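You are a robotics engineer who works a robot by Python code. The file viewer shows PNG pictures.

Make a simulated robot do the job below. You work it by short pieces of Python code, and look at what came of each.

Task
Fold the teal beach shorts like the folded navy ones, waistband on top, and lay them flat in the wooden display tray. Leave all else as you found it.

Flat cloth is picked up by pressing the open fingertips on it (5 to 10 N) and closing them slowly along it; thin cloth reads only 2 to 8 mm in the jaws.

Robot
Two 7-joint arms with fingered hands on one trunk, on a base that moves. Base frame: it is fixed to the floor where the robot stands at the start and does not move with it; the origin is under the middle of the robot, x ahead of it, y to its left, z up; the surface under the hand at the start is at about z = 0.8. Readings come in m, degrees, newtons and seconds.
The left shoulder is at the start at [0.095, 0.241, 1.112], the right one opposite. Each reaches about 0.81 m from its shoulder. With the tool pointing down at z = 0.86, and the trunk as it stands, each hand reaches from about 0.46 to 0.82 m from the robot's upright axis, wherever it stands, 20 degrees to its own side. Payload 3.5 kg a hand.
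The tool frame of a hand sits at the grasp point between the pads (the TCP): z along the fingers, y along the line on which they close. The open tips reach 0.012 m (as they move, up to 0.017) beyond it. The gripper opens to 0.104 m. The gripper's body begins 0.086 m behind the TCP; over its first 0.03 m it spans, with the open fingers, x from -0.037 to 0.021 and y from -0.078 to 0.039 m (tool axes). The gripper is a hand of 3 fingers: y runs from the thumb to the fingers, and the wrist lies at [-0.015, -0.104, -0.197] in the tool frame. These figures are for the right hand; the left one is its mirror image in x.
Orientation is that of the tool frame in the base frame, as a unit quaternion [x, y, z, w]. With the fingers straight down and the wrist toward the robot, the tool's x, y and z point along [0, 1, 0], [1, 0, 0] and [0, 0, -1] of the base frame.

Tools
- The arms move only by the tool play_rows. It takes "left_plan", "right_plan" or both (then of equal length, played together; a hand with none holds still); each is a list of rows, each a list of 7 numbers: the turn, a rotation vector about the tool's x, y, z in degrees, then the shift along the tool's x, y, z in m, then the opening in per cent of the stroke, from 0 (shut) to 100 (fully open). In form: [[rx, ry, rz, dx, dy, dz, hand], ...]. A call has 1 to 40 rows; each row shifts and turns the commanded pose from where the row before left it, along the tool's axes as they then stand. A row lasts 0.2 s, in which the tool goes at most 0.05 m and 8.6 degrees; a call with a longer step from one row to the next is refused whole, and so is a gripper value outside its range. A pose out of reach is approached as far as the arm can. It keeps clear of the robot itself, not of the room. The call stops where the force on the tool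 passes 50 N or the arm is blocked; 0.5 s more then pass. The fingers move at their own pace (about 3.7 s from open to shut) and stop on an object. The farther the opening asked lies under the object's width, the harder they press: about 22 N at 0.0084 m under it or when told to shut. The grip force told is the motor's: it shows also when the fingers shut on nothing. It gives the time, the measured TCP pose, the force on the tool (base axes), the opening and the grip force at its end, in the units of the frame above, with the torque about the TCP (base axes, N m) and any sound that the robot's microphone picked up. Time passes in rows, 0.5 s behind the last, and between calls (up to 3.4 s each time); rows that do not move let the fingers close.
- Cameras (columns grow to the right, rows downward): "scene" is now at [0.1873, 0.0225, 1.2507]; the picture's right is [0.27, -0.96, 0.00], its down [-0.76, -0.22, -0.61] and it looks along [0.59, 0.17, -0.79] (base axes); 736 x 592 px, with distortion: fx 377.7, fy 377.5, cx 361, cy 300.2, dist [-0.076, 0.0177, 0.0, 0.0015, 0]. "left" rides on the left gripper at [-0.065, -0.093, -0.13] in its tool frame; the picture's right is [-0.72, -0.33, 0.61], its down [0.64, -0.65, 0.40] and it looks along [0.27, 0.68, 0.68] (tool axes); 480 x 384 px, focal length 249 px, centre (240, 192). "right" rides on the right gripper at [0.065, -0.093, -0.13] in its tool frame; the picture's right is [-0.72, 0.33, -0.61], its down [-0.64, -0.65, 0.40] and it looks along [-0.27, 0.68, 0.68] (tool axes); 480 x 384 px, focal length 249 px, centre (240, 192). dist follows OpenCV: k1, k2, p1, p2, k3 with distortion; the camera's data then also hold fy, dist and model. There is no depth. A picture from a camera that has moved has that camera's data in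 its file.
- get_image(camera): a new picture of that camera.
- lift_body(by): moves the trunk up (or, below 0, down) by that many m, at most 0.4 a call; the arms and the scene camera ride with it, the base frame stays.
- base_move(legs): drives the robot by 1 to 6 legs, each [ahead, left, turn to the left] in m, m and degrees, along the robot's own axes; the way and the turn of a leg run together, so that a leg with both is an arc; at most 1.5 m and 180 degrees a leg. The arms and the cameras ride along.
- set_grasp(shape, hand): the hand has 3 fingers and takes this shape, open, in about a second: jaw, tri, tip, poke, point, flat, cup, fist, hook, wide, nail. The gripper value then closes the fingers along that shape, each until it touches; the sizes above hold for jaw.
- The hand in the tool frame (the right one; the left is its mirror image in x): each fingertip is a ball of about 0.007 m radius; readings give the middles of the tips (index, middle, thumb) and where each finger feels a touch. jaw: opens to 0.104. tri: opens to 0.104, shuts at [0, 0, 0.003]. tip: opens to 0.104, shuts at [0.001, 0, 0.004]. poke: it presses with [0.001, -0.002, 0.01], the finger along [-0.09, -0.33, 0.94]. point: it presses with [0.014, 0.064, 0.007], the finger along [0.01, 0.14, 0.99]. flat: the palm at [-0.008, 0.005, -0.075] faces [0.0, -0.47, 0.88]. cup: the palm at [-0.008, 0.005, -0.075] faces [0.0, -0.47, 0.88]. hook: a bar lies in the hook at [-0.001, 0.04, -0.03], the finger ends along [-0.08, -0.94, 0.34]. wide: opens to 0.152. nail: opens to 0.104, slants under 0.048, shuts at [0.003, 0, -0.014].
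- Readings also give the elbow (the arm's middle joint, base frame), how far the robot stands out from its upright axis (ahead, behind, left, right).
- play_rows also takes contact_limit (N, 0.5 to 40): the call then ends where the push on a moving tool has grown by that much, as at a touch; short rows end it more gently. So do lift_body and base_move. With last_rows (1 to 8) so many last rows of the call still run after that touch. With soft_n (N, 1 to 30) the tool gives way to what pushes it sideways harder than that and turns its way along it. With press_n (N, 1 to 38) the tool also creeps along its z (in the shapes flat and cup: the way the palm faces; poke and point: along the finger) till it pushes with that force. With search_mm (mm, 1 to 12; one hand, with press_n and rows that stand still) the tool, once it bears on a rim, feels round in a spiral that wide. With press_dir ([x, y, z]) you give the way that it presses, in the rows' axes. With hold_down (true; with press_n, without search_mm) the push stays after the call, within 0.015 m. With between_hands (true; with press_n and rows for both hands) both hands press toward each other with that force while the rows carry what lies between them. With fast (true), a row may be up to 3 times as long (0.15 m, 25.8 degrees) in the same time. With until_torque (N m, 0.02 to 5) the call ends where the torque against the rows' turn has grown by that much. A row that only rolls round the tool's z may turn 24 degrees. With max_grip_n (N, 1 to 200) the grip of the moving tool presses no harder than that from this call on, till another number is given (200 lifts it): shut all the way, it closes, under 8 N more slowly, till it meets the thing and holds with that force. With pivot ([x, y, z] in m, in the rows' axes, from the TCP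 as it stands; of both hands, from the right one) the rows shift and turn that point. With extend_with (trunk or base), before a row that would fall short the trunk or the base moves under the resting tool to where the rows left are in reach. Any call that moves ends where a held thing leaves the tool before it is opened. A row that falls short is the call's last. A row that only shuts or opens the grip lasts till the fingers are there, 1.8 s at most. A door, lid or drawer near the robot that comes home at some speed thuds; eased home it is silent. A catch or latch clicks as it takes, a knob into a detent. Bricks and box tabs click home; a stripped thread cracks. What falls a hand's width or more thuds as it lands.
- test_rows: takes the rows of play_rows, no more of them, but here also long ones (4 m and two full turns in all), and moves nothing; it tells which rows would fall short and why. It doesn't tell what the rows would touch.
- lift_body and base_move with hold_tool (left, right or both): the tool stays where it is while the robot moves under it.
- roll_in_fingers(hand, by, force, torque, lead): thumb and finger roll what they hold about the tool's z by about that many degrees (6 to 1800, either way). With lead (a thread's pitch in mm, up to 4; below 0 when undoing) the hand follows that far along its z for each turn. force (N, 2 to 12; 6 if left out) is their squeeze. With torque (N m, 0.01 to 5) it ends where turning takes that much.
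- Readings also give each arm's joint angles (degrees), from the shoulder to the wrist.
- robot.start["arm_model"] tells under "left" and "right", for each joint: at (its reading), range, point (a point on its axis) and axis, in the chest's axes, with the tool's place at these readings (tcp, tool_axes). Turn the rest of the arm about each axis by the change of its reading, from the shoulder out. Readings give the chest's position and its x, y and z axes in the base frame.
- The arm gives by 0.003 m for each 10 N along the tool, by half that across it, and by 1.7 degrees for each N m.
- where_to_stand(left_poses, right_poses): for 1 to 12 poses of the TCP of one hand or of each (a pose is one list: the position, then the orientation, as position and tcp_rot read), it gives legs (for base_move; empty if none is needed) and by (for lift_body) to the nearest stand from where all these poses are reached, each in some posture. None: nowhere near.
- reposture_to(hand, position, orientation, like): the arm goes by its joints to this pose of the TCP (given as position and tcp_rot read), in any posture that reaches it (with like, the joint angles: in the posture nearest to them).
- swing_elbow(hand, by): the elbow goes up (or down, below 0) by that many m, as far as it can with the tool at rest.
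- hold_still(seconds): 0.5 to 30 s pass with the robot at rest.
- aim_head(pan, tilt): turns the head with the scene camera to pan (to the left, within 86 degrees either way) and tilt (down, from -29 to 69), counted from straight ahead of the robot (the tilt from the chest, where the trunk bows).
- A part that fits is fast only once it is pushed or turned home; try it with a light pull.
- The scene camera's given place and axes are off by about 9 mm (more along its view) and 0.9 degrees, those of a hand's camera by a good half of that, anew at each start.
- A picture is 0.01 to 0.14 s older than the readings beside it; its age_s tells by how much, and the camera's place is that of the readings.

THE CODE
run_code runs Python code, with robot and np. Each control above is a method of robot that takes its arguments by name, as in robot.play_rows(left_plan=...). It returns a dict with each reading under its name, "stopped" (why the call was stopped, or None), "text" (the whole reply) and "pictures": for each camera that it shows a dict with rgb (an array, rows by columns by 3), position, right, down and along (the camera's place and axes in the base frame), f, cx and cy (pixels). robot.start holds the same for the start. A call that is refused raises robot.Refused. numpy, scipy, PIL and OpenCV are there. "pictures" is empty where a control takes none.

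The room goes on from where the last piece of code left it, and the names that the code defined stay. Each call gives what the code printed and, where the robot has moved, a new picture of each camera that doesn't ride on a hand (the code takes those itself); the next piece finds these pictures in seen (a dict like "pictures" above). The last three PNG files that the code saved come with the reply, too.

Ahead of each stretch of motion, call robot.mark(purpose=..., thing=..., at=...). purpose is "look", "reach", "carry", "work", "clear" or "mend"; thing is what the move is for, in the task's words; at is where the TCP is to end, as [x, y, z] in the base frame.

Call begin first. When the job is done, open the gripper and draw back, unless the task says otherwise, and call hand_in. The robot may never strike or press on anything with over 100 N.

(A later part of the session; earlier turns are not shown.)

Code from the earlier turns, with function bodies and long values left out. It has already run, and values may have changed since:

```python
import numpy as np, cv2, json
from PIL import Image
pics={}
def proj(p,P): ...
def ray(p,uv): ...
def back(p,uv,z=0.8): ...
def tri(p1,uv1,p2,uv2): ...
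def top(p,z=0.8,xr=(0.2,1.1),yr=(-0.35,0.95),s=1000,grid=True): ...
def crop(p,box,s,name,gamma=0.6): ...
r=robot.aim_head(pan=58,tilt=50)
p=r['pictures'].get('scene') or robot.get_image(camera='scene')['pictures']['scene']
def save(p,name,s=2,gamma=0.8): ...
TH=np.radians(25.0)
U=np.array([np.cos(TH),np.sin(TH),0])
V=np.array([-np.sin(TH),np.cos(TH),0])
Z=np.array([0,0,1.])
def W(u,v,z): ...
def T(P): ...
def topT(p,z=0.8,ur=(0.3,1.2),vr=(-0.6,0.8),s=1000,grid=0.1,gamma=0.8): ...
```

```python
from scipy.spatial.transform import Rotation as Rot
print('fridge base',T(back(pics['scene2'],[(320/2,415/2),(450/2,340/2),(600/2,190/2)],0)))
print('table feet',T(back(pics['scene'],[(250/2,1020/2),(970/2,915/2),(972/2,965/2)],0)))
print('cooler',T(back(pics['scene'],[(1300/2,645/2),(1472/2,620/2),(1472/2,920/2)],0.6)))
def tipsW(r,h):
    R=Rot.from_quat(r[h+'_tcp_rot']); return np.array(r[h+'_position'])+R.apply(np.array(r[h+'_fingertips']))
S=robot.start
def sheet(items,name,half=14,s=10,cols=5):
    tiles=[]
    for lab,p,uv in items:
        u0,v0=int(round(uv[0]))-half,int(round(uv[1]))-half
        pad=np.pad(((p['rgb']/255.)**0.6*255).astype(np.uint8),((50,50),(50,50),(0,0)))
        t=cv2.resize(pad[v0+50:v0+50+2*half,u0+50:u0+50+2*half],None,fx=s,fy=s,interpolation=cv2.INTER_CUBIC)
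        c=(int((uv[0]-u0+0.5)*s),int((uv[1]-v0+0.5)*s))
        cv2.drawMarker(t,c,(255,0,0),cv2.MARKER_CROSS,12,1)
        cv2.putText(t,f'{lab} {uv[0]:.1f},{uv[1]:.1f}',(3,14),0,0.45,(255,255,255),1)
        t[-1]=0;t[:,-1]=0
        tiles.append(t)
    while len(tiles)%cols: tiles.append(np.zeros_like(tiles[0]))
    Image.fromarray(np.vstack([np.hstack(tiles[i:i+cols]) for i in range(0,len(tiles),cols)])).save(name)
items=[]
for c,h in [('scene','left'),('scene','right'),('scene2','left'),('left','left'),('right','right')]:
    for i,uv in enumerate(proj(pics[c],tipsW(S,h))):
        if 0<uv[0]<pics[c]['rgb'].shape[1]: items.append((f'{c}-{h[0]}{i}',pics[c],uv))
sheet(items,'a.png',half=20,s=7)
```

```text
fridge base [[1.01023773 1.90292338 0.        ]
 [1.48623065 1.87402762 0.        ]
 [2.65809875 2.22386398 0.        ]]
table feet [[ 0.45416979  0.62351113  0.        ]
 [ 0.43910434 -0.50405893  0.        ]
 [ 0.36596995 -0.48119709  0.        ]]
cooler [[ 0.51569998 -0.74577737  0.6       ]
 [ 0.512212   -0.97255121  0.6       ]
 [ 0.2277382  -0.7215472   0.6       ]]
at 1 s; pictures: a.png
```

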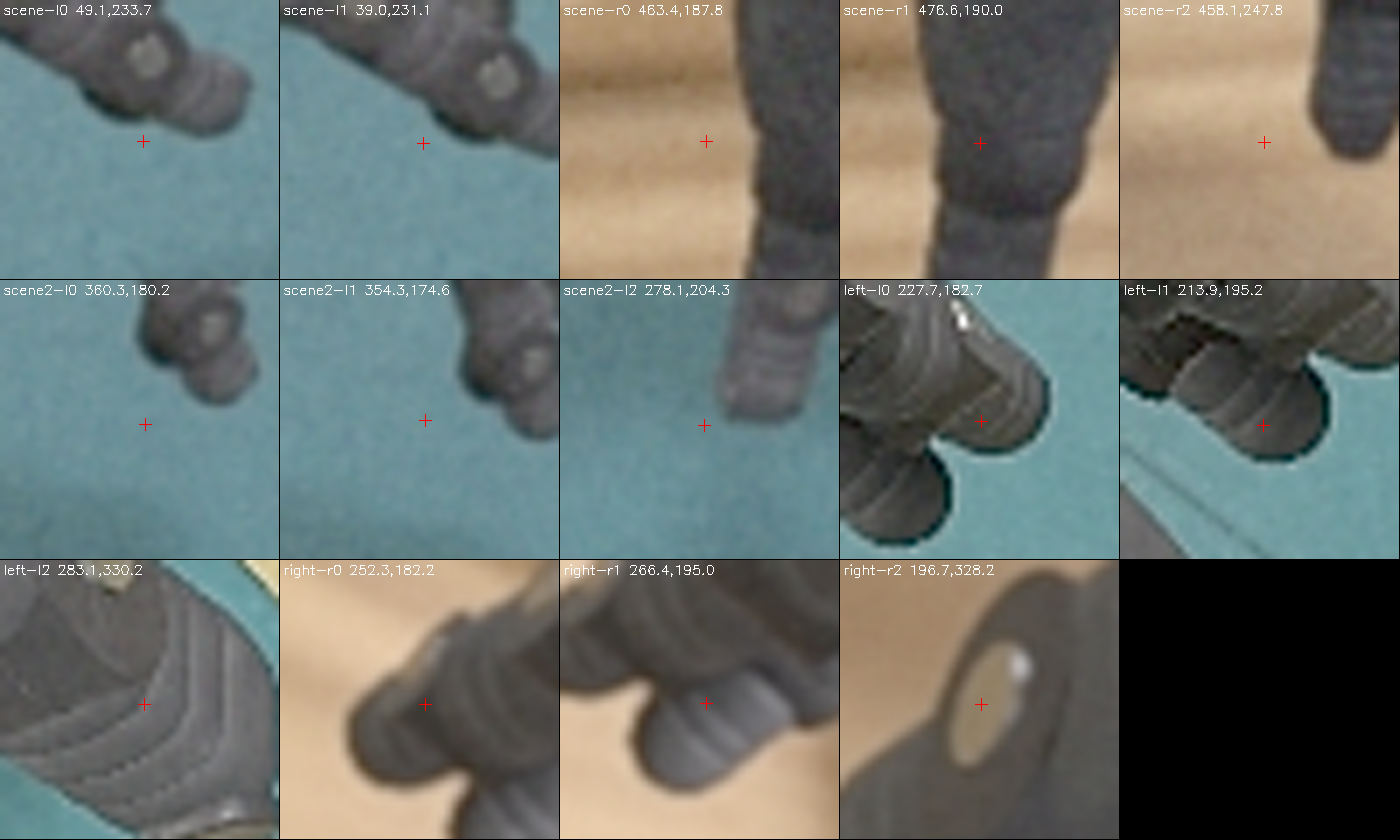

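```python
obs={
'hemRo':{'scene':(305.5,323),'scene2':(511,364),'left':(473,62.3)},
'hemRi':{'scene':(107,349),'scene2':(340.5,281),'left':(350,277.5)},
'hemLi':{'scene':(59,355.5),'scene2':(306,263),'left':(318,331.5)},
'crotch':{'scene':(115.5,256),'scene2':(383,211.5),'left':(236.5,229)},
'waistR':{'scene':(239,146.5),'scene2':(532,170.5),'left':(206,112)},
'waistL':{'scene':(59,165),'scene2':(379,121)},
'hemLo':{'scene2':(195.5,207)},
'trayFL':{'scene':(349.5,176),'scene2':(634,252.5),'left':(305,17.5),'right':(95,47)},
'trayNR':{'scene':(649,298.5),'right':(331.5,369)},
'trayNL':{'scene':(382.5,336),'scene2':(583.5,435)},
'trayFLb':{'left':(312,31)},
'trayNLb':{'scene':(383.5,348.5),'scene2':(572.5,439.5)},
'trayFR':{'scene':(544,160.5)},
}
items=[(f'{k}-{c}',pics[c],uv) for k,o in obs.items() for c,uv in o.items()]
sheet(items,'a.png',half=10,s=11,cols=6)
```

```text
at 1 s; pictures: a.png
```

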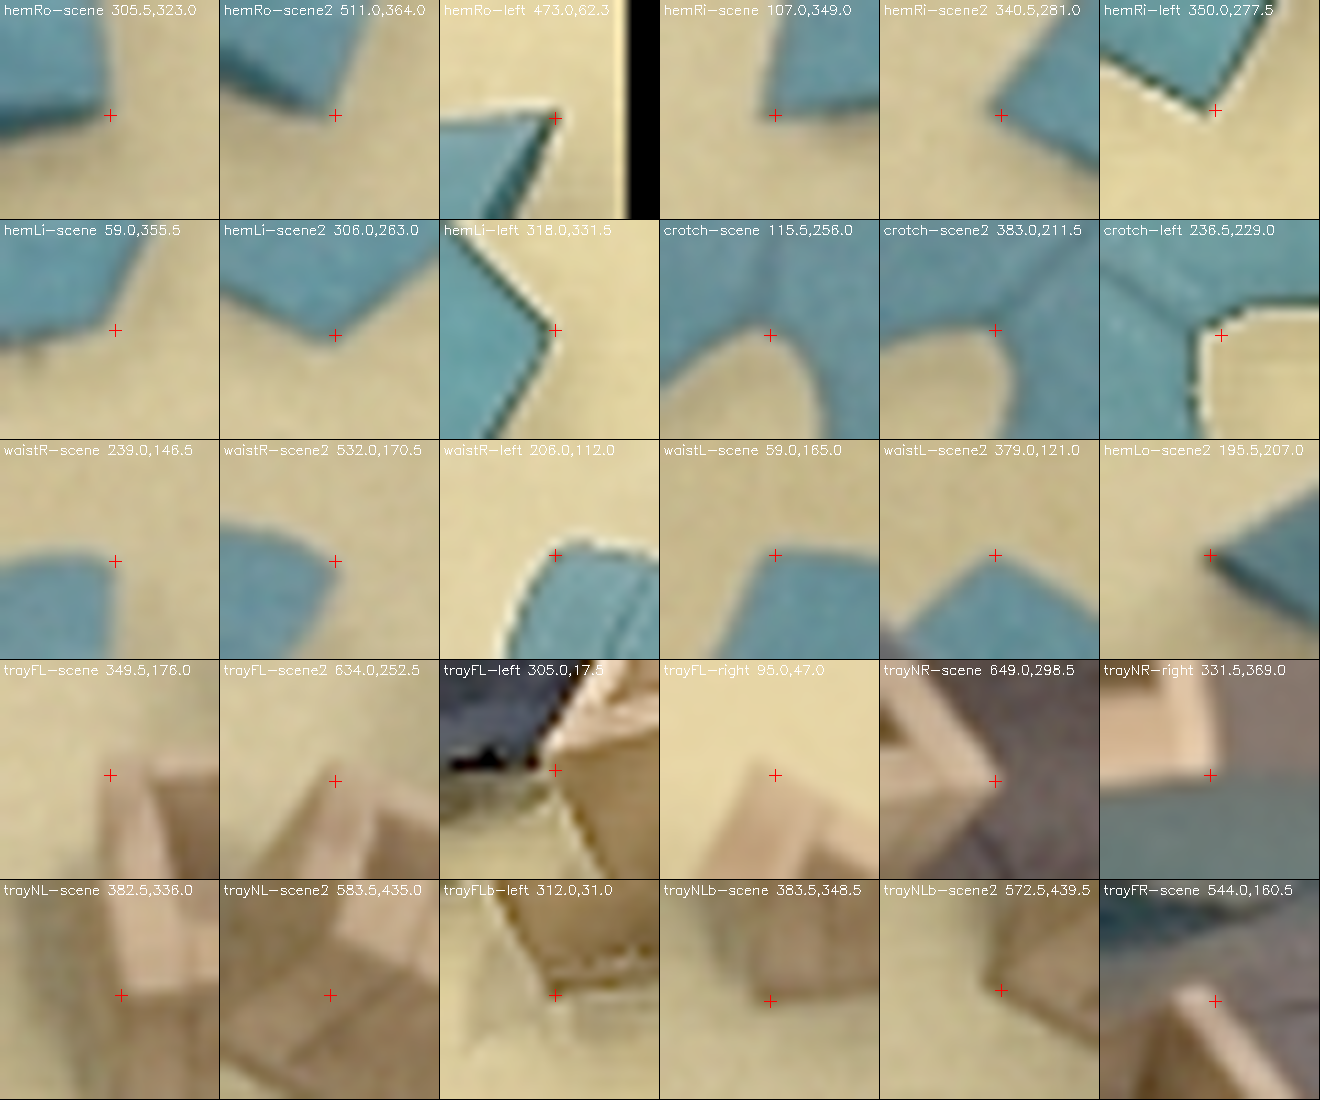

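```python
from scipy.optimize import least_squares
obs={
'hemRo':{'scene':(305.6,323),'scene2':(510.2,364.3),'left':(473,61.8)},
'hemRi':{'scene':(105.8,349.3),'scene2':(339.3,280.5),'left':(349.4,277.8)},
'hemLi':{'scene':(58,355.3),'scene2':(305.7,263.5),'left':(317.6,331.5)},
'crotch':{'scene':(115,255),'scene2':(383.2,211.3),'left':(235,228.2)},
'waistR':{'scene':(239,146),'scene2':(532.2,170),'left':(206,110.8)},
'waistL':{'scene':(58.5,164.3),'scene2':(379,120.7)},
'hemLo':{'scene2':(195.3,207)},
'trayFL':{'scene':(349.3,174.8),'scene2':(633.8,251),'left':(304,16),'right':(93.8,45.8)},
'trayNR':{'scene':(649.3,298.5),'right':(332.5,368.5)},
'trayNL':{'scene':(383.2,335.8),'scene2':(583.5,430)},
'trayFLb':{'left':(311.7,30.5)},
'trayNLb':{'scene':(382.2,348.5),'scene2':(571,439)},
'trayFR':{'scene':(543,159)},
}
tl,tr_=tipsW(S,'left'),tipsW(S,'right')
known=[('scene',tl[0],(59.4,227.4)),('scene',tr_[2],(471.1,243.5)),('scene2',tl[0],(371,172.2)),('scene2',tl[2],(286.4,197.9)),
('left',tl[0],(229.3,179.4)),('left',tl[1],(215.6,192.8)),('right',tr_[0],(249.2,186.2)),('right',tr_[1],(263.8,200))]
def corr(p,e):
    M=np.stack([p['right'],p['down'],p['along']],1)
    M2=M@Rot.from_rotvec(e[:3]).as_matrix()
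    q=dict(p); q['right'],q['down'],q['along']=M2.T; q['position']=p['position']+M@e[3:]
    return q
camof=lambda c: 'scene' if c.startswith('scene') else ('left' if c.startswith('left') else 'right')
names=list(obs)
def unpack(x):
    E={'scene':x[:6],'left':x[6:12],'right':x[12:18]}; zt,ht=x[18:20]
    P={}
    for i,n in enumerate(names):
        z=zt+ (ht if n.startswith('tray') and not n.endswith('b') else 0 if n.endswith('b') else 0.003)
        P[n]=np.array([x[20+2*i],x[21+2*i],z])
    return E,zt,ht,P
def res(x):
    E,zt,ht,P=unpack(x); r=[]
    C={c:corr(pics[c],E[camof(c)]) for c in pics}
    for n in names:
        for c,uv in obs[n].items(): r+=list((proj(C[c],P[n])-uv)/0.7)
    for c,X,uv in known: r+=list((proj(C[c],X)-uv)/(1.2 if c.startswith('scene') else 2.5))
    r+=list((P['trayNL']-P['trayNLb'])[:2]/0.001)+list((P['trayFL']-P['trayFLb'])[:2]/0.001)
    for c,k in [('scene',1),('left',0.55),('right',0.55)]:
        r+=list(E[c][:3]/np.radians(0.9*k))+list(E[c][3:]/(np.array([0.007,0.007,0.011])*k))
    r.append((zt-0.8)/0.02)
    return np.array(r)
x0=np.zeros(20+2*len(names)); x0[18]=0.8;x0[19]=0.04
for i,n in enumerate(names):
    c,uv=next(iter(obs[n].items())); x0[20+2*i:22+2*i]=back(pics[c],[uv],0.8)[0,:2]
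sol=least_squares(res,x0); E,zt,ht,P=unpack(sol.x)
cov=np.linalg.inv(sol.jac.T@sol.jac)
print('cost',sol.cost,'zt',zt,np.sqrt(cov[18,18]),'ht',ht)
for c in E: print(c,np.degrees(E[c][:3]).round(2),E[c][3:].round(4))
for n in names: print(n,P[n].round(3),T(P[n]).round(3))
print(res(sol.x).round(1))
Image.fromarray(topT(corr(pics['scene2'],E['scene']),z=zt+0.003)).save('a.png')
Image.fromarray(topT(corr(pics['scene'],E['scene']),z=zt+0.003)).save('b.png')
Image.fromarray(topT(corr(pics['right'],E['right']),z=zt+0.03,vr=(-0.6,0.0),s=1300)).save('c.png')
```

```text
cost 11.01591171502664 zt 0.805326238815217 0.002627427634799518 ht 0.03251548919049865
scene [-0.84 -1.02 -0.13] [-0.0049 -0.0008  0.0054]
left [-0.29 -0.25 -0.46] [0.0002 0.0008 0.0021]
right [0.08 0.19 0.16] [ 0.002  -0.003   0.0088]
hemRo [0.445 0.19  0.808] [ 0.484 -0.016  0.808]
hemRi [0.325 0.443 0.808] [0.482 0.264 0.808]
hemLi [0.297 0.505 0.808] [0.483 0.332 0.808]
crotch [0.481 0.551 0.808] [0.669 0.296 0.808]
waistR [0.834 0.503 0.808] [0.968 0.103 0.808]
waistL [0.678 0.871 0.808] [0.983 0.502 0.808]
hemLo [0.18  0.763 0.808] [0.486 0.615 0.808]
trayFL [0.751 0.224 0.838] [ 0.775 -0.115  0.838]
trayNR [ 0.596 -0.265  0.838] [ 0.428 -0.492  0.838]
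trayNL [0.436 0.077 0.838] [ 0.428 -0.114  0.838]
trayFLb [0.751 0.224 0.805] [ 0.775 -0.115  0.805]
trayNLb [0.436 0.078 0.805] [ 0.428 -0.114  0.805]
trayFR [ 0.906 -0.12   0.838] [ 0.77  -0.492  0.838]
[ 0.5 -0.5 -0.2  0.5 -0.1  0.5 -0.4 -0.2 -0.7 -0.4  0.4 -0.7  0.1 -0.5
  0.   0.   0.2  0.3 -0.2  0.2  0.   0.5 -0.4 -0.3 -0.3 -0.3  0.8  0.5
  0.1  1.   0.6  0.2 -0.6 -0.6  0.  -0.  -0.9  0.1  0.  -0.   0.4 -0.2
  0.1  0.1  0.1  0.  -0.1 -0.   0.2  0.3 -0.  -0.7 -0.4 -0.5  0.1  0.2
  0.1  0.2  0.   0.  -0.5  0.7  0.1 -1.  -0.1  1.1  1.3  0.2 -0.3  0.4
 -0.4  0.   0.1 -0.2  0.2 -0.4 -0.2 -0.4  0.2 -0.  -0.9 -1.1 -0.1 -0.7
 -0.1  0.5 -0.6 -0.5 -0.9  0.1  0.2  0.3  0.2  0.4  0.3  0.5 -0.8  1.5
  0.3]
at 1 s; pictures: a.png, b.png, c.png
```

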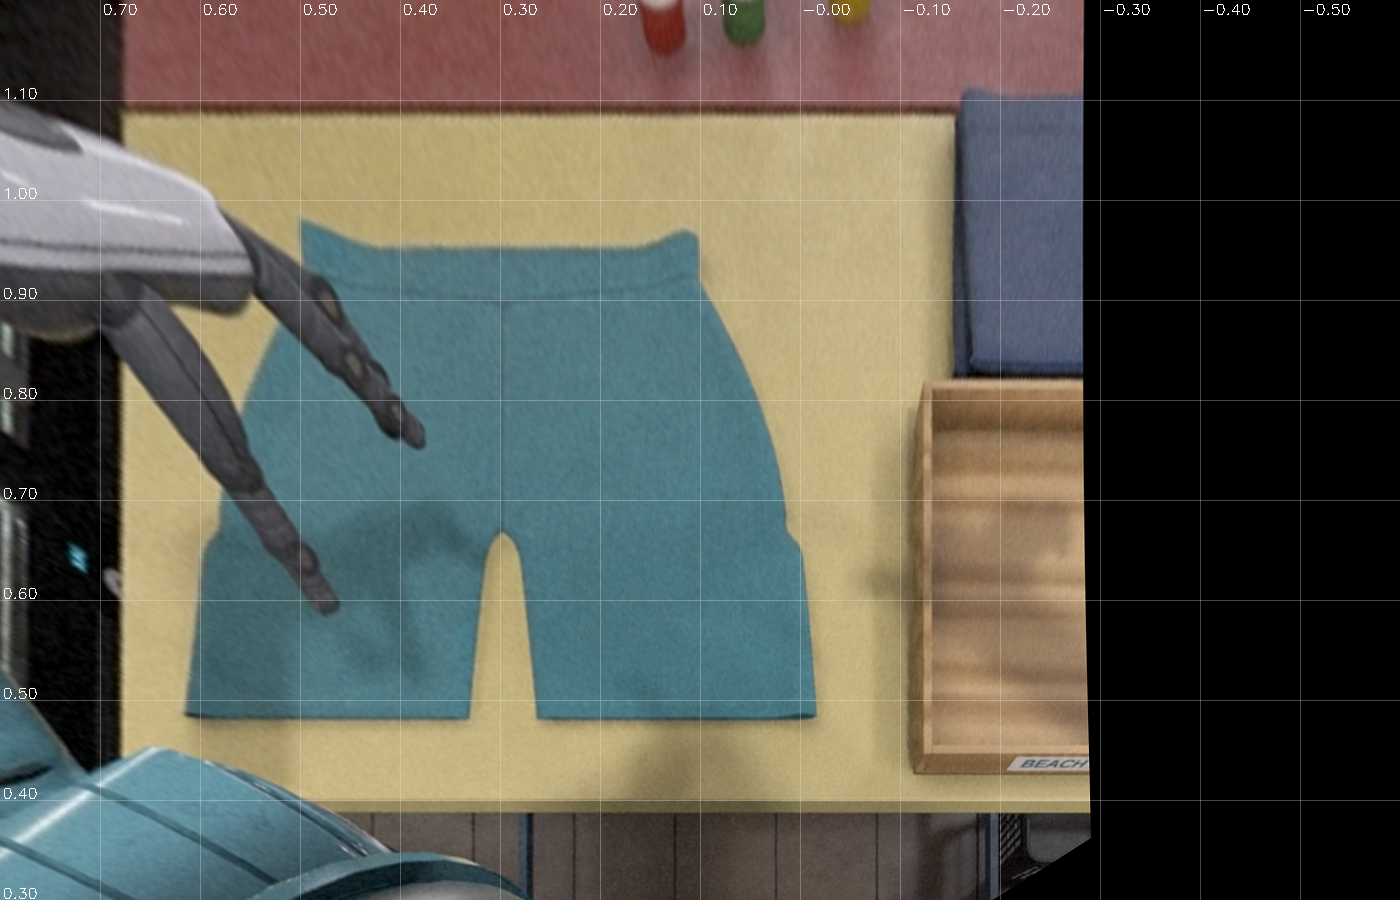

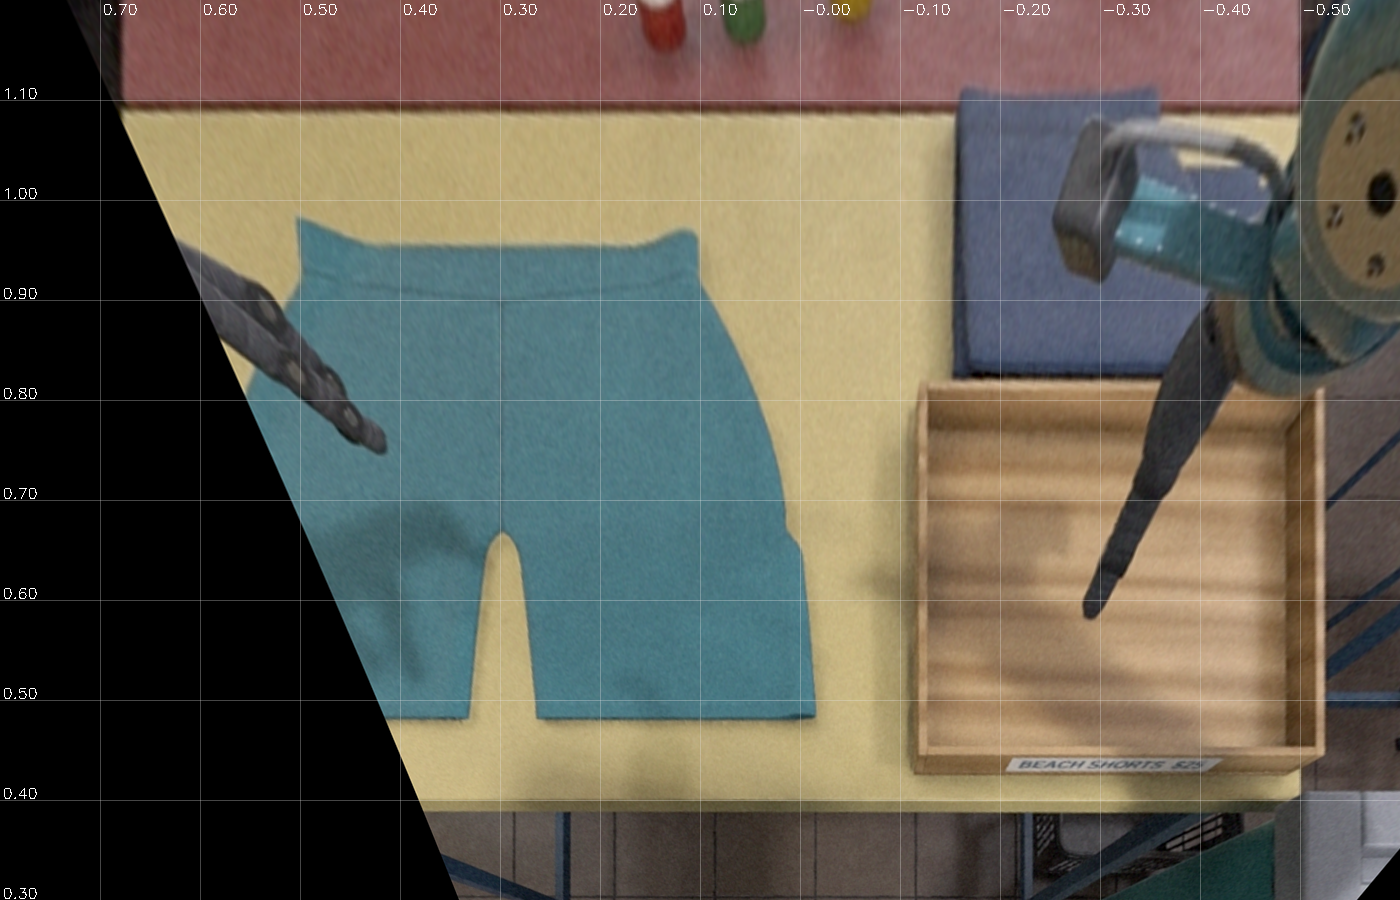

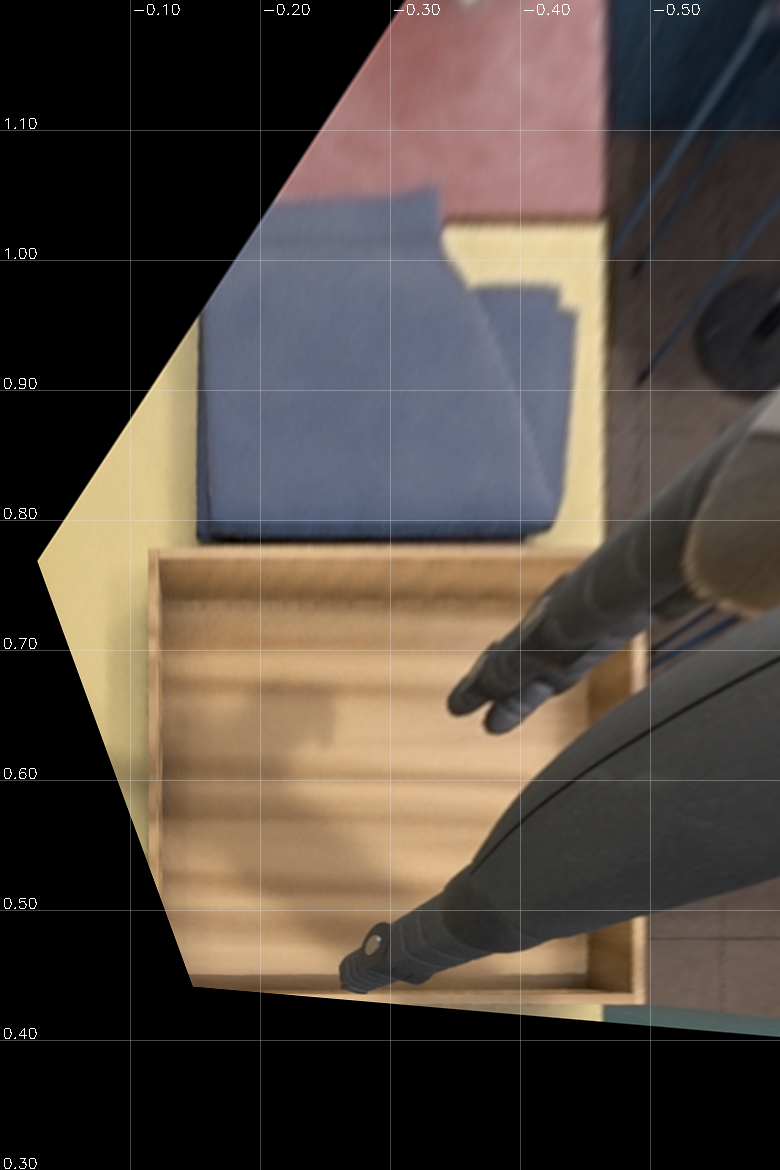

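```python
sc1=corr(pics['scene'],E['scene']); sc2=corr(pics['scene2'],E['scene']); lc=corr(pics['left'],E['left'])
print('feet',T(back(sc1,[(256/2,1024/2),(240/2,1024/2),(975/2,918/2),(972/2,968/2)],0)).round(3))
for z in (0.15,0.25,0.35): print('base',z,back(sc1,[(360,552),(292,585),(428,585)],z).round(3))
print('waistR',T(tri(sc2,obs['waistR']['scene2'],lc,obs['waistR']['left'])[0]))
AM=S['arm_model']
def fk(h,q):
    m=AM[h]; R=np.eye(3); t=np.zeros(3); pts=[];axs=[]
    for i in range(7):
        a=np.array(m['axis'][i]); a=a/np.linalg.norm(a); p0=np.array(m['point'][i])
        pts.append(R@p0+t); axs.append(R@a)
        th=np.radians(q[i]-m['at'][i]); K=np.array([[0,-a[2],a[1]],[a[2],0,-a[0]],[-a[1],a[0],0]])
        Ri=np.eye(3)+np.sin(th)*K+(1-np.cos(th))*K@K
        t=t+R@(p0-Ri@p0); R=R@Ri
    return R@np.array(m['tcp'])+t, R@np.array(m['tool_axes']).T, np.array(pts),np.array(axs)
CP=np.array(S['chest position']); CA=np.array(S['chest axes']).T
def Rz(d): return Rot.from_euler('z',d,degrees=True).as_matrix()
def ik(h,p,R,q0,it=60):
    # p,R in robot frame
    pc=CA.T@(p-CP); Rc=CA.T@R
    rg=np.array(AM[h]['range']); lo,hi=rg[:,0]+3,rg[:,1]-3
    q=np.clip(np.array(q0,float),lo,hi)
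    for k in range(it):
        x,Rx,pts,axs=fk(h,q)
        e=np.r_[pc-x,0.25*Rot.from_matrix(Rc@Rx.T).as_rotvec()]
        if np.linalg.norm(e)<3e-4: break
        J=np.vstack([np.cross(axs,x-pts).T,0.25*axs.T])
        w=np.ones(7)
        for _ in range(3):
            Jw=J*w; dq=np.degrees(w*(Jw.T@np.linalg.solve(Jw@Jw.T+1e-4*np.eye(6),e)))
            bad=((q<=lo)&(dq<0))|((q>=hi)&(dq>0))
            if not bad.any(): break
            w[bad]=0
        dq*=min(1,15/np.abs(dq).max()); q=np.clip(q+dq,lo,hi)
    x,Rx,pts,axs=fk(h,q)
    return q,np.linalg.norm(e),pts@CA.T+CP
R0=np.array([[0,1,0],[1,0,0],[0,0,-1.]]).T
def Rtool(yaw=0,lean=0,pitch=0):
    # table frame: yaw about z; lean>0: hand leans to -v (about u); pitch>0: wrist goes toward -u
    return Rot.from_euler('x',lean,degrees=True).as_matrix()@Rot.from_euler('y',-pitch,degrees=True).as_matrix()@Rz(yaw)@R0
print((Rtool(lean=30)@[0,0,-1]).round(2),(Rtool(pitch=30)@[0,0,-1]).round(2))
def inrobot(stand,p,R):
    M=Rz(stand[2]).T
    return M@(np.array(p)-[stand[0],stand[1],0]),M@R
for h in('left','right'):
    q,e,pts=ik(h,np.array(S[h+'_position']),R0,AM[h]['at']); print(h,q.round(),e,pts.round(3))
```

```text
feet [[ 0.428  0.641  0.   ]
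 [ 0.431  0.666  0.   ]
 [ 0.425 -0.48   0.   ]
 [ 0.355 -0.451  0.   ]]
base 0.15 [[ 0.227  0.057  0.15 ]
 [ 0.114  0.193  0.15 ]
 [ 0.207 -0.117  0.15 ]]
base 0.25 [[ 0.224  0.055  0.25 ]
 [ 0.121  0.178  0.25 ]
 [ 0.205 -0.104  0.25 ]]
base 0.35 [[ 0.221  0.052  0.35 ]
 [ 0.128  0.163  0.35 ]
 [ 0.204 -0.091  0.35 ]]
waistR [0.96137697 0.10383812 0.81264314]
[ 0.   -0.5   0.87] [-0.5   0.    0.87]
left [ -14.   54.   68.  135.   79. -101.   11.] 1.6714963857235444e-06 [[0.095 0.174 1.112]
 [0.095 0.24  1.112]
 [0.072 0.314 1.065]
 [0.037 0.501 0.97 ]
 [0.103 0.512 1.034]
 [0.228 0.475 1.172]
 [0.261 0.475 1.128]]
right [ 94.  12. -72.  95.  46. -98.  73.] 0.00020110557498834262 [[ 0.095 -0.174  1.112]
 [ 0.095 -0.24   1.112]
 [ 0.183 -0.259  1.099]
 [ 0.394 -0.275  1.076]
 [ 0.436 -0.194  1.099]
 [ 0.463 -0.015  1.154]
 [ 0.496 -0.015  1.11 ]]
at 1 s; pictures: none, as the robot has not moved
```

```python
import itertools,time
def segd(a,b,c,d):
    t=np.linspace(0,1,9)[:,None]; A=a+(b-a)*t; B=c+(d-c)*t
    return np.linalg.norm(A[:,None]-B[None],axis=-1).min()
def caps(h,pts,p,R):
    sx=1 if h=='right' else -1
    cam=p+R@[0.065*sx,-0.093,-0.13]
    return [(pts[1],pts[3],0.055),(pts[3],pts[5],0.055),(pts[5],pts[6],0.055),(pts[6],p+R@[0,0,-0.08],0.035),(p+R@[0,0,-0.08],p,0.025),(cam,cam,0.025)]
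def clear(c1,c2): return min(segd(a,b,c,d)-r-s for a,b,r in c1 for c,d,s in c2)
def torso(cs):
    m=9
    for a,b,r in cs[1:]:
        A=a+(b-a)*np.linspace(0,1,7)[:,None]
        d=np.linalg.norm(np.maximum(np.abs(A-[0.05,0,1.05])-[0.14,0.13,0.35],0),axis=1).min()-r
        m=min(m,d)
    return m
SEED={'left':[[60,20,60,90,-40,-60,-40],[20,40,40,110,0,-70,0],AM['left']['at'],[80,60,90,70,-90,-60,0],[60,70,90,90,-90,-40,30]],
      'right':[[60,20,-60,90,40,-60,40],[20,40,-40,110,0,-70,0],AM['right']['at'],[80,60,-90,70,90,-60,0],[60,70,-90,90,90,-40,-30]]}
def sols(h,stand,p,R):
    pr,Rr=inrobot(stand,p,R); out=[]
    if np.linalg.norm(pr+Rr@[0,-0.104,-0.197]-[0.095,0.24 if h=='left' else -0.24,1.112])>0.6: return out
    for s in SEED[h]:
        q,e,pts=ik(h,pr,Rr,s,40)
        if e<2e-3:
            c=caps(h,pts,pr,Rr); out.append((q,c,torso(c),pts))
    return out
def ev(stand,pl,Rl,pr,Rr):
    a=sols('left',stand,pl,Rl)
    if not a: return None
    b=sols('right',stand,pr,Rr)
    if not b: return None
    return max(((min(clear(x[1],y[1]),x[2],y[2]),x[0].round(),y[0].round()) for x in a for y in b),key=lambda t:t[0])
t0=time.time()
for phi in (-20,-35,-50):
    for v in (0.4,0.5,0.6,0.7,0.8):
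        r=ev((0.15,v,phi),[0.925,0.485,0.82],Rtool(),[0.52,0.595,0.82],Rtool())
        print('start',phi,v,r and (round(r[0],3),r[1],r[2]))
for phi in (-10,-20,-35,-50):
    for v in (-0.1,0.05,0.2,0.35):
        r=ev((0.15,v,phi),[0.925,0.11,0.83],Rtool(lean=30),[0.52,0.0,0.83],Rtool(lean=30))
        print('end',phi,v,r and (round(r[0],3),r[1],r[2]))
print(time.time()-t0)
```

```text
start -20 0.4 None
start -20 0.5 None
start -20 0.6 None
start -20 0.7 None
start -20 0.8 None
start -35 0.4 None
start -35 0.5 None
start -35 0.6 (np.float64(-0.016), array([ 61.,   9.,  -2.,  64., -11., -80.,  30.]), array([ 79., -19., -96., 102.,  32., -92.,  83.]))
start -35 0.7 (np.float64(0.035), array([ 82., -10.,  38.,  28., -58., -59.,  33.]), array([ 60.,  -2., -79., 114.,  19., -98.,  58.]))
start -35 0.8 None
start -50 0.4 None
start -50 0.5 None
start -50 0.6 None
start -50 0.7 (np.float64(0.018), array([ 59.,  15.,   7.,  66., -16., -83.,  33.]), array([ 81., -15., -95., 101.,  36., -79.,  68.]))
start -50 0.8 (np.float64(0.07), array([ 85.,  -1.,  50.,  25., -69., -59.,  39.]), array([ 65.,  -1., -76., 105.,  30., -83.,  42.]))
end -10 -0.1 (np.float64(0.018), array([ 70.,   8., -19.,  48., -16., -74.,  10.]), array([ 66.,   3., -89., 119.,  15., -86., 107.]))
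end -10 0.05 None
end -10 0.2 None
end -10 0.35 None
end -20 -0.1 (np.float64(0.008), array([ 58.,  21., -10.,  68., -13., -82.,   7.]), array([ 67.,  -6., -91., 111.,  18., -79., 102.]))
end -20 0.05 (np.float64(0.06), array([ 72., -16.,  30.,  47., -67., -66.,   4.]), array([ 62.,  23., -81., 129.,  24., -72.,  89.]))
end -20 0.2 None
end -20 0.35 None
end -35 -0.1 (np.float64(-0.019), array([ 38.,  35.,  10.,  85.,  -8., -87.,   4.]), array([ 68., -19., -95.,  99.,  24., -70.,  94.]))
end -35 0.05 (np.float64(0.046), array([ 53.,  22.,  -5.,  75., -20., -92.,  14.]), array([ 50.,   4., -70., 116.,  27., -75.,  62.]))
end -35 0.2 (np.float64(0.132), array([ 73.,   5., -14.,  41., -29., -85.,  28.]), array([ 65.,  30., -72., 117.,  51., -56.,  56.]))
end -35 0.35 None
end -50 -0.1 None
end -50 0.05 (np.float64(0.03), array([ 33.,  33.,  17.,  90., -16., -96.,  10.]), array([ 52., -10., -76., 102.,  34., -70.,  53.]))
end -50 0.2 (np.float64(0.123), array([ 54.,  22.,  -0.,  70., -26., -96.,  20.]), array([ 69.,  10., -76., 101.,  59., -55.,  43.]))
end -50 0.35 None
1.045299768447876
at 1 s; pictures: none, as the robot has not moved
```

```python
def pose(r,h): return np.array(r[h+'_position']),Rot.from_quat(r[h+'_tcp_rot']).as_matrix()
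def row(p0,Ra,p1,Rb,g):
    return list(np.degrees(Rot.from_matrix(Ra.T@Rb).as_rotvec()))+list(Ra.T@(p1-p0))+[float(g)]
p0,Ra=pose(S,'right')
for x in (0.76,0.80,0.84,0.88,0.92,0.96):
    r=robot.test_rows(right_plan=[row(p0,Ra,np.array([x,-0.24,0.82]),R0,100)])
    print(x,r['text'][:600].replace('\n',' | '))
for phi in (-35,-45,-55,-65):
  for yr in (0,45,90):
    out=[]
    for v in (0.5,0.6,0.7,0.8):
        r=ev((0.15,v,phi),[0.925,0.485,0.82],Rtool(),[0.52,0.595,0.82],Rtool(yaw=yr))
        out.append(r and round(float(r[0]),3))
    o2=[]
    for v in (0.15,0.25,0.3,0.35,0.4):
        r=ev((0.15,v,phi),[0.925,0.11,0.84],Rtool(lean=15),[0.52,0.0,0.83],Rtool(yaw=yr,lean=30))
        o2.append(r and round(float(r[0]),3))
    print(phi,yr,out,o2)
```

```text
0.76 every row is in reach | right fingertips at the last pose, as now bent (base frame): [[0.818, -0.234, 0.817], [0.819, -0.251, 0.816], [0.701, -0.24, 0.818]]
0.8 right hand would fall short: row 1 (row 1: the arm is stretched; short by 0.035 m and 0.0 degrees; the last pose is in reach with the trunk moved by -0.15 m; with extend_with the robot looks for a place from which the rows are in reach) | right fingertips at the last pose, as now bent (base frame): [[0.858, -0.234, 0.817], [0.859, -0.251, 0.816], [0.741, -0.24, 0.818]]
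0.84 right hand would fall short: row 1 (row 1: the arm is stretched; short by 0.088 m and 0.0 degrees; the last pose is in reach with the trunk moved by -0.15 m; with extend_with the robot looks for a place from which the rows are in reach) | right fingertips at the last pose, as now bent (base frame): [[0.898, -0.234, 0.817], [0.899, -0.251, 0.816], [0.781, -0.24, 0.818]]
0.88 right hand would fall short: row 1 (row 1: the arm is stretched; short by 0.137 m and 0.0 degrees; no clear posture reaches the last pose from here; it does with the base 0.1 m ahead and 0.0 to the left and the trunk moved by -0.15; with extend_with the robot looks for a place from which the rows are in reach) | right fingertips at the last pose, as now bent (base frame): [[0.938, -0.234, 0.817], [0.939, -0.251, 0.816], [0.821, -0.24, 0.818]]
0.92 right hand would fall short: row 1 (row 1: the arm is stretched; short by 0.184 m and 0.0 degrees; no clear posture reaches the last pose from here; it does with the base 0.2 m ahead and 0.0 to the left; with extend_with the robot looks for a place from which the rows are in reach) | right fingertips at the last pose, as now bent (base frame): [[0.978, -0.234, 0.817], [0.979, -0.251, 0.816], [0.861, -0.24, 0.818]]
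0.96 right hand would fall short: row 1 (row 1: the arm is stretched; short by 0.228 m and 0.0 degrees; no clear posture reaches the last pose from here; it does with the base 0.2 m ahead and 0.0 to the left and the trunk moved by -0.15; with extend_with the robot looks for a place from which the rows are in reach) | right fingertips at the last pose, as now bent (base frame): [[1.018, -0.234, 0.817], [1.019, -0.251, 0.816], [0.901, -0.24, 0.818]]
-35 0 [None, -0.016, 0.035, None] [0.103, 0.16, None, None, None]
-35 45 [None, 0.003, 0.068, None] [0.13, 0.167, None, None, None]
-35 90 [None, 0.003, 0.054, None] [0.171, 0.167, None, None, None]
-45 0 [None, None, 0.026, None] [0.093, 0.164, 0.182, 0.186, None]
-45 45 [None, 0.012, 0.03, None] [0.132, 0.183, 0.182, 0.186, None]
-45 90 [None, None, 0.03, None] [0.13, 0.147, 0.146, None, None]
-55 0 [None, None, 0.008, 0.06] [0.074, 0.156, 0.175, 0.186, 0.186]
-55 45 [None, None, 0.036, 0.063] [0.123, 0.143, 0.147, 0.145, None]
-55 90 [None, None, None, 0.063] [0.104, None, None, None, None]
-65 0 [None, None, None, 0.057] [0.064, 0.134, 0.139, 0.139, 0.135]
-65 45 [None, None, None, 0.098] [0.091, 0.104, None, None, None]
-65 90 [None, None, None, None] [None, None, None, None, None]
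at 1 s; pictures: scene
```

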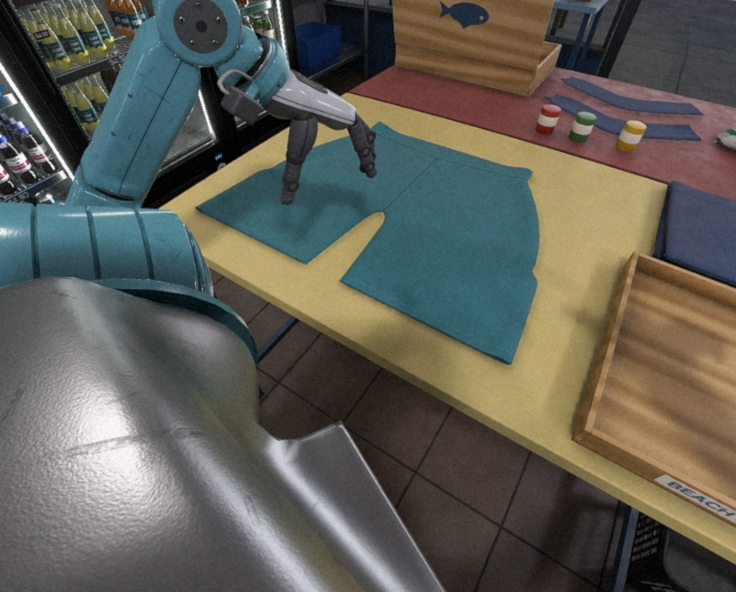

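```python
VC=0.298
f=lambda r: r and round(float(r[0]),3)
for su in (0.10,0.15):
  for phi in (20,30,40,50):
    out=[f(ev((su,v,phi),[0.53,0.595,0.82],Rtool(yaw=-7),[0.91,0.493,0.82],Rtool(yaw=-12))) for v in (0.15,0.2,0.25,0.3,0.35)]
    o2=[f(ev((su,v,phi),[0.55,0.015,0.84],Rtool(yaw=0,lean=10),[0.885,0.11,0.84],Rtool(yaw=12,lean=40))) for v in (-0.17,-0.12,-0.07,-0.02,0.03)]
    print(su,phi,out,o2)
print(T(back(sc1,[(486,484),(510,590)],0)).round(3))
for z in (0.6,0.7,0.8): print(z,T(back(sc1,[(650,322),(646,340),(736,460)],z)).round(3).tolist())
```

```text
0.1 20 [None, None, None, None, None] [None, None, -0.03, 0.002, 0.063]
0.1 30 [None, None, None, None, None] [-0.021, -0.011, 0.017, 0.065, None]
0.1 40 [None, None, None, 0.055, 0.035] [0.016, 0.042, None, None, None]
0.1 50 [None, None, 0.065, 0.05, 0.038] [0.082, None, None, None, None]
0.15 20 [None, None, None, None, None] [0.089, -0.055, -0.055, -0.042, None]
0.15 30 [None, None, None, None, 0.11] [0.094, 0.069, 0.044, 0.019, None]
0.15 40 [None, None, 0.084, 0.056, 0.033] [0.083, 0.056, 0.024, None, None]
0.15 50 [None, 0.085, 0.06, 0.04, 0.031] [0.068, 0.036, None, None, None]
[[ 0.355 -0.451  0.   ]
 [ 0.084 -0.428  0.   ]]
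0.6 [[0.513, -0.71, 0.6], [0.474, -0.675, 0.6], [0.232, -0.693, 0.6]]
0.7 [[0.462, -0.609, 0.7], [0.429, -0.579, 0.7], [0.224, -0.594, 0.7]]
0.8 [[0.411, -0.507, 0.8], [0.384, -0.483, 0.8], [0.217, -0.496, 0.8]]
at 1 s; pictures: none, as the robot has not moved
```

```python
from scipy.spatial.transform import Slerp
from scipy.interpolate import PchipInterpolator
RT=Rz(25.0)
def TW(p,R): return RT@np.array(p,float),RT@R
def rows_from(p0,Ra,poses):
    out=[]
    for p1,Rb,g in poses:
        out.append(row(p0,Ra,np.array(p1),Rb,g)); p0,Ra=np.array(p1),Rb
    return out
SA=(0.135,0.27,40); SB1=(0.135,0.0,40); SB=(0.135,-0.10,40)
ZT=0.805
def seqs(SA,SB1,SB):
    L=[(SA,[0.53,0.595,0.96],Rtool(yaw=-7)),(SA,[0.53,0.595,0.88],Rtool(yaw=-7)),(SA,[0.53,0.595,0.82],Rtool(yaw=-7)),(SA,[0.55,0.593,0.82],Rtool(yaw=-7)),
       (SA,[0.555,0.565,0.92],Rtool(yaw=-7)),(SA,[0.56,0.52,0.99],Rtool(yaw=-7)),(SA,[0.56,0.455,1.04],Rtool(yaw=-7)),
       (SB,[0.56,0.13,1.04],Rtool(yaw=-7)),(SB,[0.56,0.07,0.98],Rtool(yaw=-5,lean=4)),(SB,[0.555,0.03,0.91],Rtool(yaw=-3,lean=8)),(SB,[0.55,0.015,0.84],Rtool(yaw=0,lean=10))]
    Rr=[(SA,[0.91,0.493,0.96],Rtool(yaw=-10)),(SA,[0.91,0.493,0.88],Rtool(yaw=-10)),(SA,[0.91,0.493,0.82],Rtool(yaw=-10)),(SA,[0.888,0.497,0.82],Rtool(yaw=-10)),
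       (SA,[0.888,0.485,0.87],Rtool(yaw=-8,lean=5)),(SA,[0.888,0.46,0.91],Rtool(yaw=-5,lean=10)),(SA,[0.888,0.43,0.94],Rtool(yaw=0,lean=15)),
       (SB,[0.888,0.16,0.94],Rtool(yaw=0,lean=15)),(SB,[0.888,0.135,0.91],Rtool(yaw=4,lean=25)),(SB,[0.888,0.12,0.875],Rtool(yaw=8,lean=33)),(SB,[0.885,0.11,0.84],Rtool(yaw=10,lean=40))]
    return L,Rr
L_,R_=seqs(SA,SB1,SB)
for a,b in zip(L_,R_):
    r=ev(a[0],a[1],a[2],b[1],b[2]); print(inrobot(*a)[0].round(3),inrobot(*b)[0].round(3),r and (round(r[0],3),r[1],r[2]))
for n in (1,3,7,11):
    lp=rows_from(*pose(S,'left'),[(*inrobot(*a),50) for a in L_[:n]])
    rp=rows_from(*pose(S,'right'),[(*inrobot(*a),50) for a in R_[:n]])
    print(n,robot.test_rows(left_plan=lp,right_plan=rp)['text'])
```

```text
[ 0.511 -0.005  0.96 ] [ 0.737 -0.327  0.96 ] (np.float64(0.17), array([ 74.,  14., -47., 107.,  52., -95.,  22.]), array([ 95.,  17., -52.,  40.,  23., -89.,  61.]))
[ 0.511 -0.005  0.88 ] [ 0.737 -0.327  0.88 ] (np.float64(0.122), array([ 55.,   6., -38., 107.,  35., -96.,   7.]), array([ 87.,  17., -51.,  40.,  21., -83.,  65.]))
[ 0.511 -0.005  0.82 ] [ 0.737 -0.327  0.82 ] (np.float64(0.071), array([ 43.,   1., -32., 104.,  24., -92.,  -4.]), array([ 82.,  15., -51.,  34.,  18., -75.,  67.]))
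[ 0.526 -0.019  0.82 ] [ 0.723 -0.31   0.82 ] (np.float64(0.069), array([ 45.,  -2., -33.,  99.,  23., -90.,  -5.]), array([ 79.,  17., -51.,  46.,  18., -82.,  70.]))
[ 0.511 -0.044  0.92 ] [ 0.715 -0.319  0.87 ] (np.float64(0.143), array([ 67.,   5., -47., 103.,  41., -95.,  18.]), array([ 78.,  25., -48.,  61.,  22., -87.,  69.]))
[ 0.486 -0.082  0.99 ] [ 0.699 -0.338  0.91 ] (np.float64(0.156), array([ 89.,   6., -61., 101.,  57., -90.,  36.]), array([ 87.,  39., -64.,  73.,  41., -82.,  77.]))
[ 0.444 -0.131  1.04 ] [ 0.68  -0.361  0.94 ] (np.float64(0.119), array([  80.,  -16.,  -43.,   98.,   38., -112.,   28.]), array([ 74.,  42., -40.,  83.,  36., -86.,  65.]))
[ 0.473 -0.097  1.04 ] [ 0.744 -0.285  0.94 ] (np.float64(0.126), array([  80.,  -11.,  -40.,   98.,   41., -111.,   24.]), array([102.,  33., -87.,  62.,  57., -68.,  80.]))
[ 0.435 -0.143  0.98 ] [ 0.728 -0.304  0.91 ] (np.float64(0.102), array([ 96.,  -4., -72., 101.,  55., -91.,  51.]), array([ 71.,  35., -39.,  76.,  33., -71.,  67.]))
[ 0.405 -0.17   0.91 ] [ 0.718 -0.315  0.875] (np.float64(0.074), array([ 92., -10., -83., 100.,  45., -90.,  60.]), array([ 60.,  40., -35.,  80.,  36., -57.,  66.]))
[ 0.392 -0.179  0.84 ] [ 0.71  -0.321  0.84 ] (np.float64(0.019), array([  48.,  -20.,  -67.,   97.,   -1., -101.,   29.]), array([ 51.,  42., -33.,  80.,  38., -43.,  66.]))
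1 left hand would fall short: row 1 (row 1: joint 1, 2 at its end (1 is at the shoulder); short by 0.037 m and 4.0 degrees; the last pose is in reach with the trunk moved by 0.1 m; with extend_with the robot looks for a place from which the rows are in reach)
left fingertips at the last pose, as now bent (base frame): [[0.546, -0.052, 0.956], [0.56, -0.041, 0.956], [0.471, 0.038, 0.958]]
right fingertips at the last pose, as now bent (base frame): [[0.779, -0.368, 0.957], [0.766, -0.38, 0.956], [0.699, -0.282, 0.958]]
3 left hand would fall short: row 1, 2, 3 (row 1: joint 1, 2 at its end (1 is at the shoulder); short by 0.037 m and 4.0 degrees; another posture of the arm reaches the last pose; with extend_with the robot looks for a place from which the rows are in reach)
left fingertips at the last pose, as now bent (base frame): [[0.546, -0.051, 0.816], [0.56, -0.041, 0.816], [0.471, 0.038, 0.818]]
right fingertips at the last pose, as now bent (base frame): [[0.779, -0.368, 0.817], [0.766, -0.38, 0.816], [0.699, -0.282, 0.818]]
7 left hand would fall short: row 1, 2, 3, 4, 5, 6, 7 (row 1: joint 1, 2 at its end (1 is at the shoulder); short by 0.037 m and 4.0 degrees; the last pose is in reach with the trunk moved by -0.1 m; with extend_with the robot looks for a place from which the rows are in reach)
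left fingertips at the last pose, as now bent (base frame): [[0.479, -0.178, 1.036], [0.492, -0.167, 1.035], [0.404, -0.088, 1.037]]
right fingertips at the last pose, as now bent (base frame): [[0.728, -0.394, 0.939], [0.719, -0.407, 0.933], [0.635, -0.323, 0.938]]
11 left hand would fall short: row 1, 2, 3, 4, 5, 6, 7, 8, 9, 10, 11 (row 1: joint 1, 2 at its end (1 is at the shoulder); short by 0.037 m and 4.0 degrees; another posture of the arm reaches the last pose; with extend_with the robot looks for a place from which the rows are in reach)
left fingertips at the last pose, as now bent (base frame): [[0.432, -0.22, 0.835], [0.444, -0.208, 0.837], [0.347, -0.14, 0.837]]
right fingertips at the last pose, as now bent (base frame): [[0.761, -0.346, 0.848], [0.757, -0.358, 0.837], [0.661, -0.289, 0.832]]
at 1 s; pictures: scene
```

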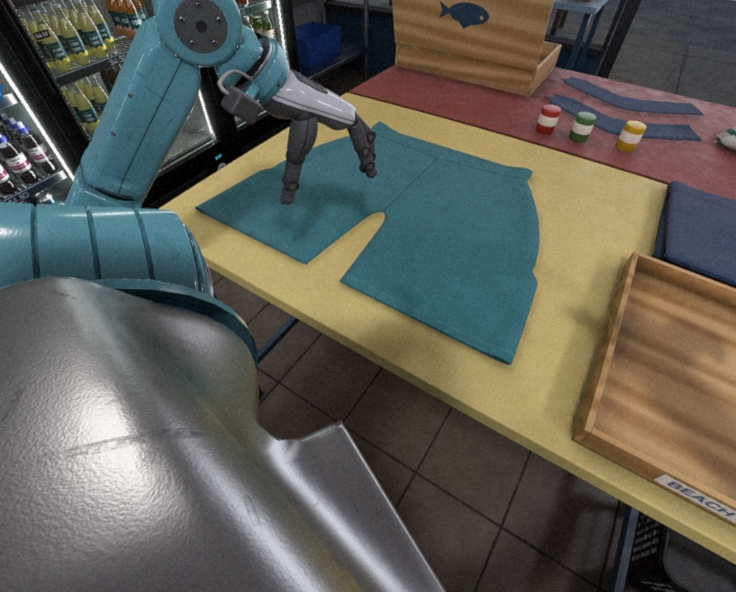

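```python
def curve(keys,n=None,ease=True,vmax=0.04,wmax=7.0):
    # keys: list of (p,R,g); smooth curve through them -> list of poses (without the first)
    Ps=np.array([k[0] for k in keys],float); Rs=Rot.from_matrix(np.array([k[1] for k in keys])); G=[k[2] for k in keys]
    d=np.maximum(np.linalg.norm(np.diff(Ps,axis=0),axis=1)/vmax,np.degrees((Rs[:-1].inv()*Rs[1:]).magnitude())/wmax)+1e-3
    s=np.r_[0,np.cumsum(d)]
    if n is None: n=int(np.ceil(s[-1]))+(2 if ease else 0)
    t=np.arange(1,n+1)/n
    if ease:
        a=min(0.5,2.0/n); tt=np.linspace(0,1,401); vel=np.minimum(1,np.minimum(tt,1-tt)/a); c=np.cumsum(vel); c=(c-c[0])/(c[-1]-c[0]); t=np.interp(t,tt,c)
    t=np.clip(t*s[-1],0,s[-1])
    Pi=PchipInterpolator(s,Ps)(t); Ri=Slerp(s,Rs)(t).as_matrix(); Gi=np.interp(t,s,G)
    return [(Pi[i],Ri[i],Gi[i]) for i in range(n)]
pl,Rl=pose(S,'left'); pr,Rr=pose(S,'right')
for mid,zend in [([0.52,0.33,0.96],0.96),([0.58,0.28,0.95],0.93),([0.50,0.40,0.93],0.92),([0.62,0.3,0.96],0.96)]:
    e=inrobot(SA,[0.53,0.595,zend],Rtool(yaw=-7))
    c=curve([(pl,Rl,100),(np.array(mid),Rz(-15)@R0,80),(*e,55)])
    rest=[(*inrobot(*a),50) for a in L_[1:]]
    lp=rows_from(pl,Rl,c+rest)
    cr=curve([(pr,Rr,100),(*inrobot(*R_[0]),55)],n=len(c))
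    rp=rows_from(pr,Rr,cr+[(*inrobot(*a),50) for a in R_[1:]])
    print(mid,len(c),robot.test_rows(left_plan=lp,right_plan=rp)['text'].split('\n')[0])
```

```text
[0.52, 0.33, 0.96] 17 left hand would fall short: row 16, 17, 18, 19, 20, 21, 22, 23, 24, 25, 26, 27 (row 16: joint 1, 2 at its end (1 is at the shoulder); short by 0.028 m and 2.0 degrees; another posture of the arm reaches the last pose; with extend_with the robot looks for a place from which the rows are in reach)
[0.58, 0.28, 0.95] 18 left hand would fall short: row 16, 17, 18, 19, 20, 21, 22, 23, 24, 25, 26, 27, 28 (row 16: joint 1, 2 at its end (1 is at the shoulder); short by 0.009 m and 1.0 degrees; another posture of the arm reaches the last pose; with extend_with the robot looks for a place from which the rows are in reach)
[0.5, 0.4, 0.93] 17 left hand would fall short: row 16, 17, 18, 19, 20, 21, 22, 23, 24, 25, 26, 27 (row 16: joint 1, 2 at its end (1 is at the shoulder); short by 0.028 m and 1.0 degrees; another posture of the arm reaches the last pose; with extend_with the robot looks for a place from which the rows are in reach)
[0.62, 0.3, 0.96] 19 left hand would fall short: row 17, 18, 19, 20, 21, 22, 23, 24, 25, 26, 27, 28, 29 (row 17: joint 1, 2 at its end (1 is at the shoulder); short by 0.013 m and 1.0 degrees; another posture of the arm reaches the last pose; with extend_with the robot looks for a place from which the rows are in reach)
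at 1 s; pictures: scene
```

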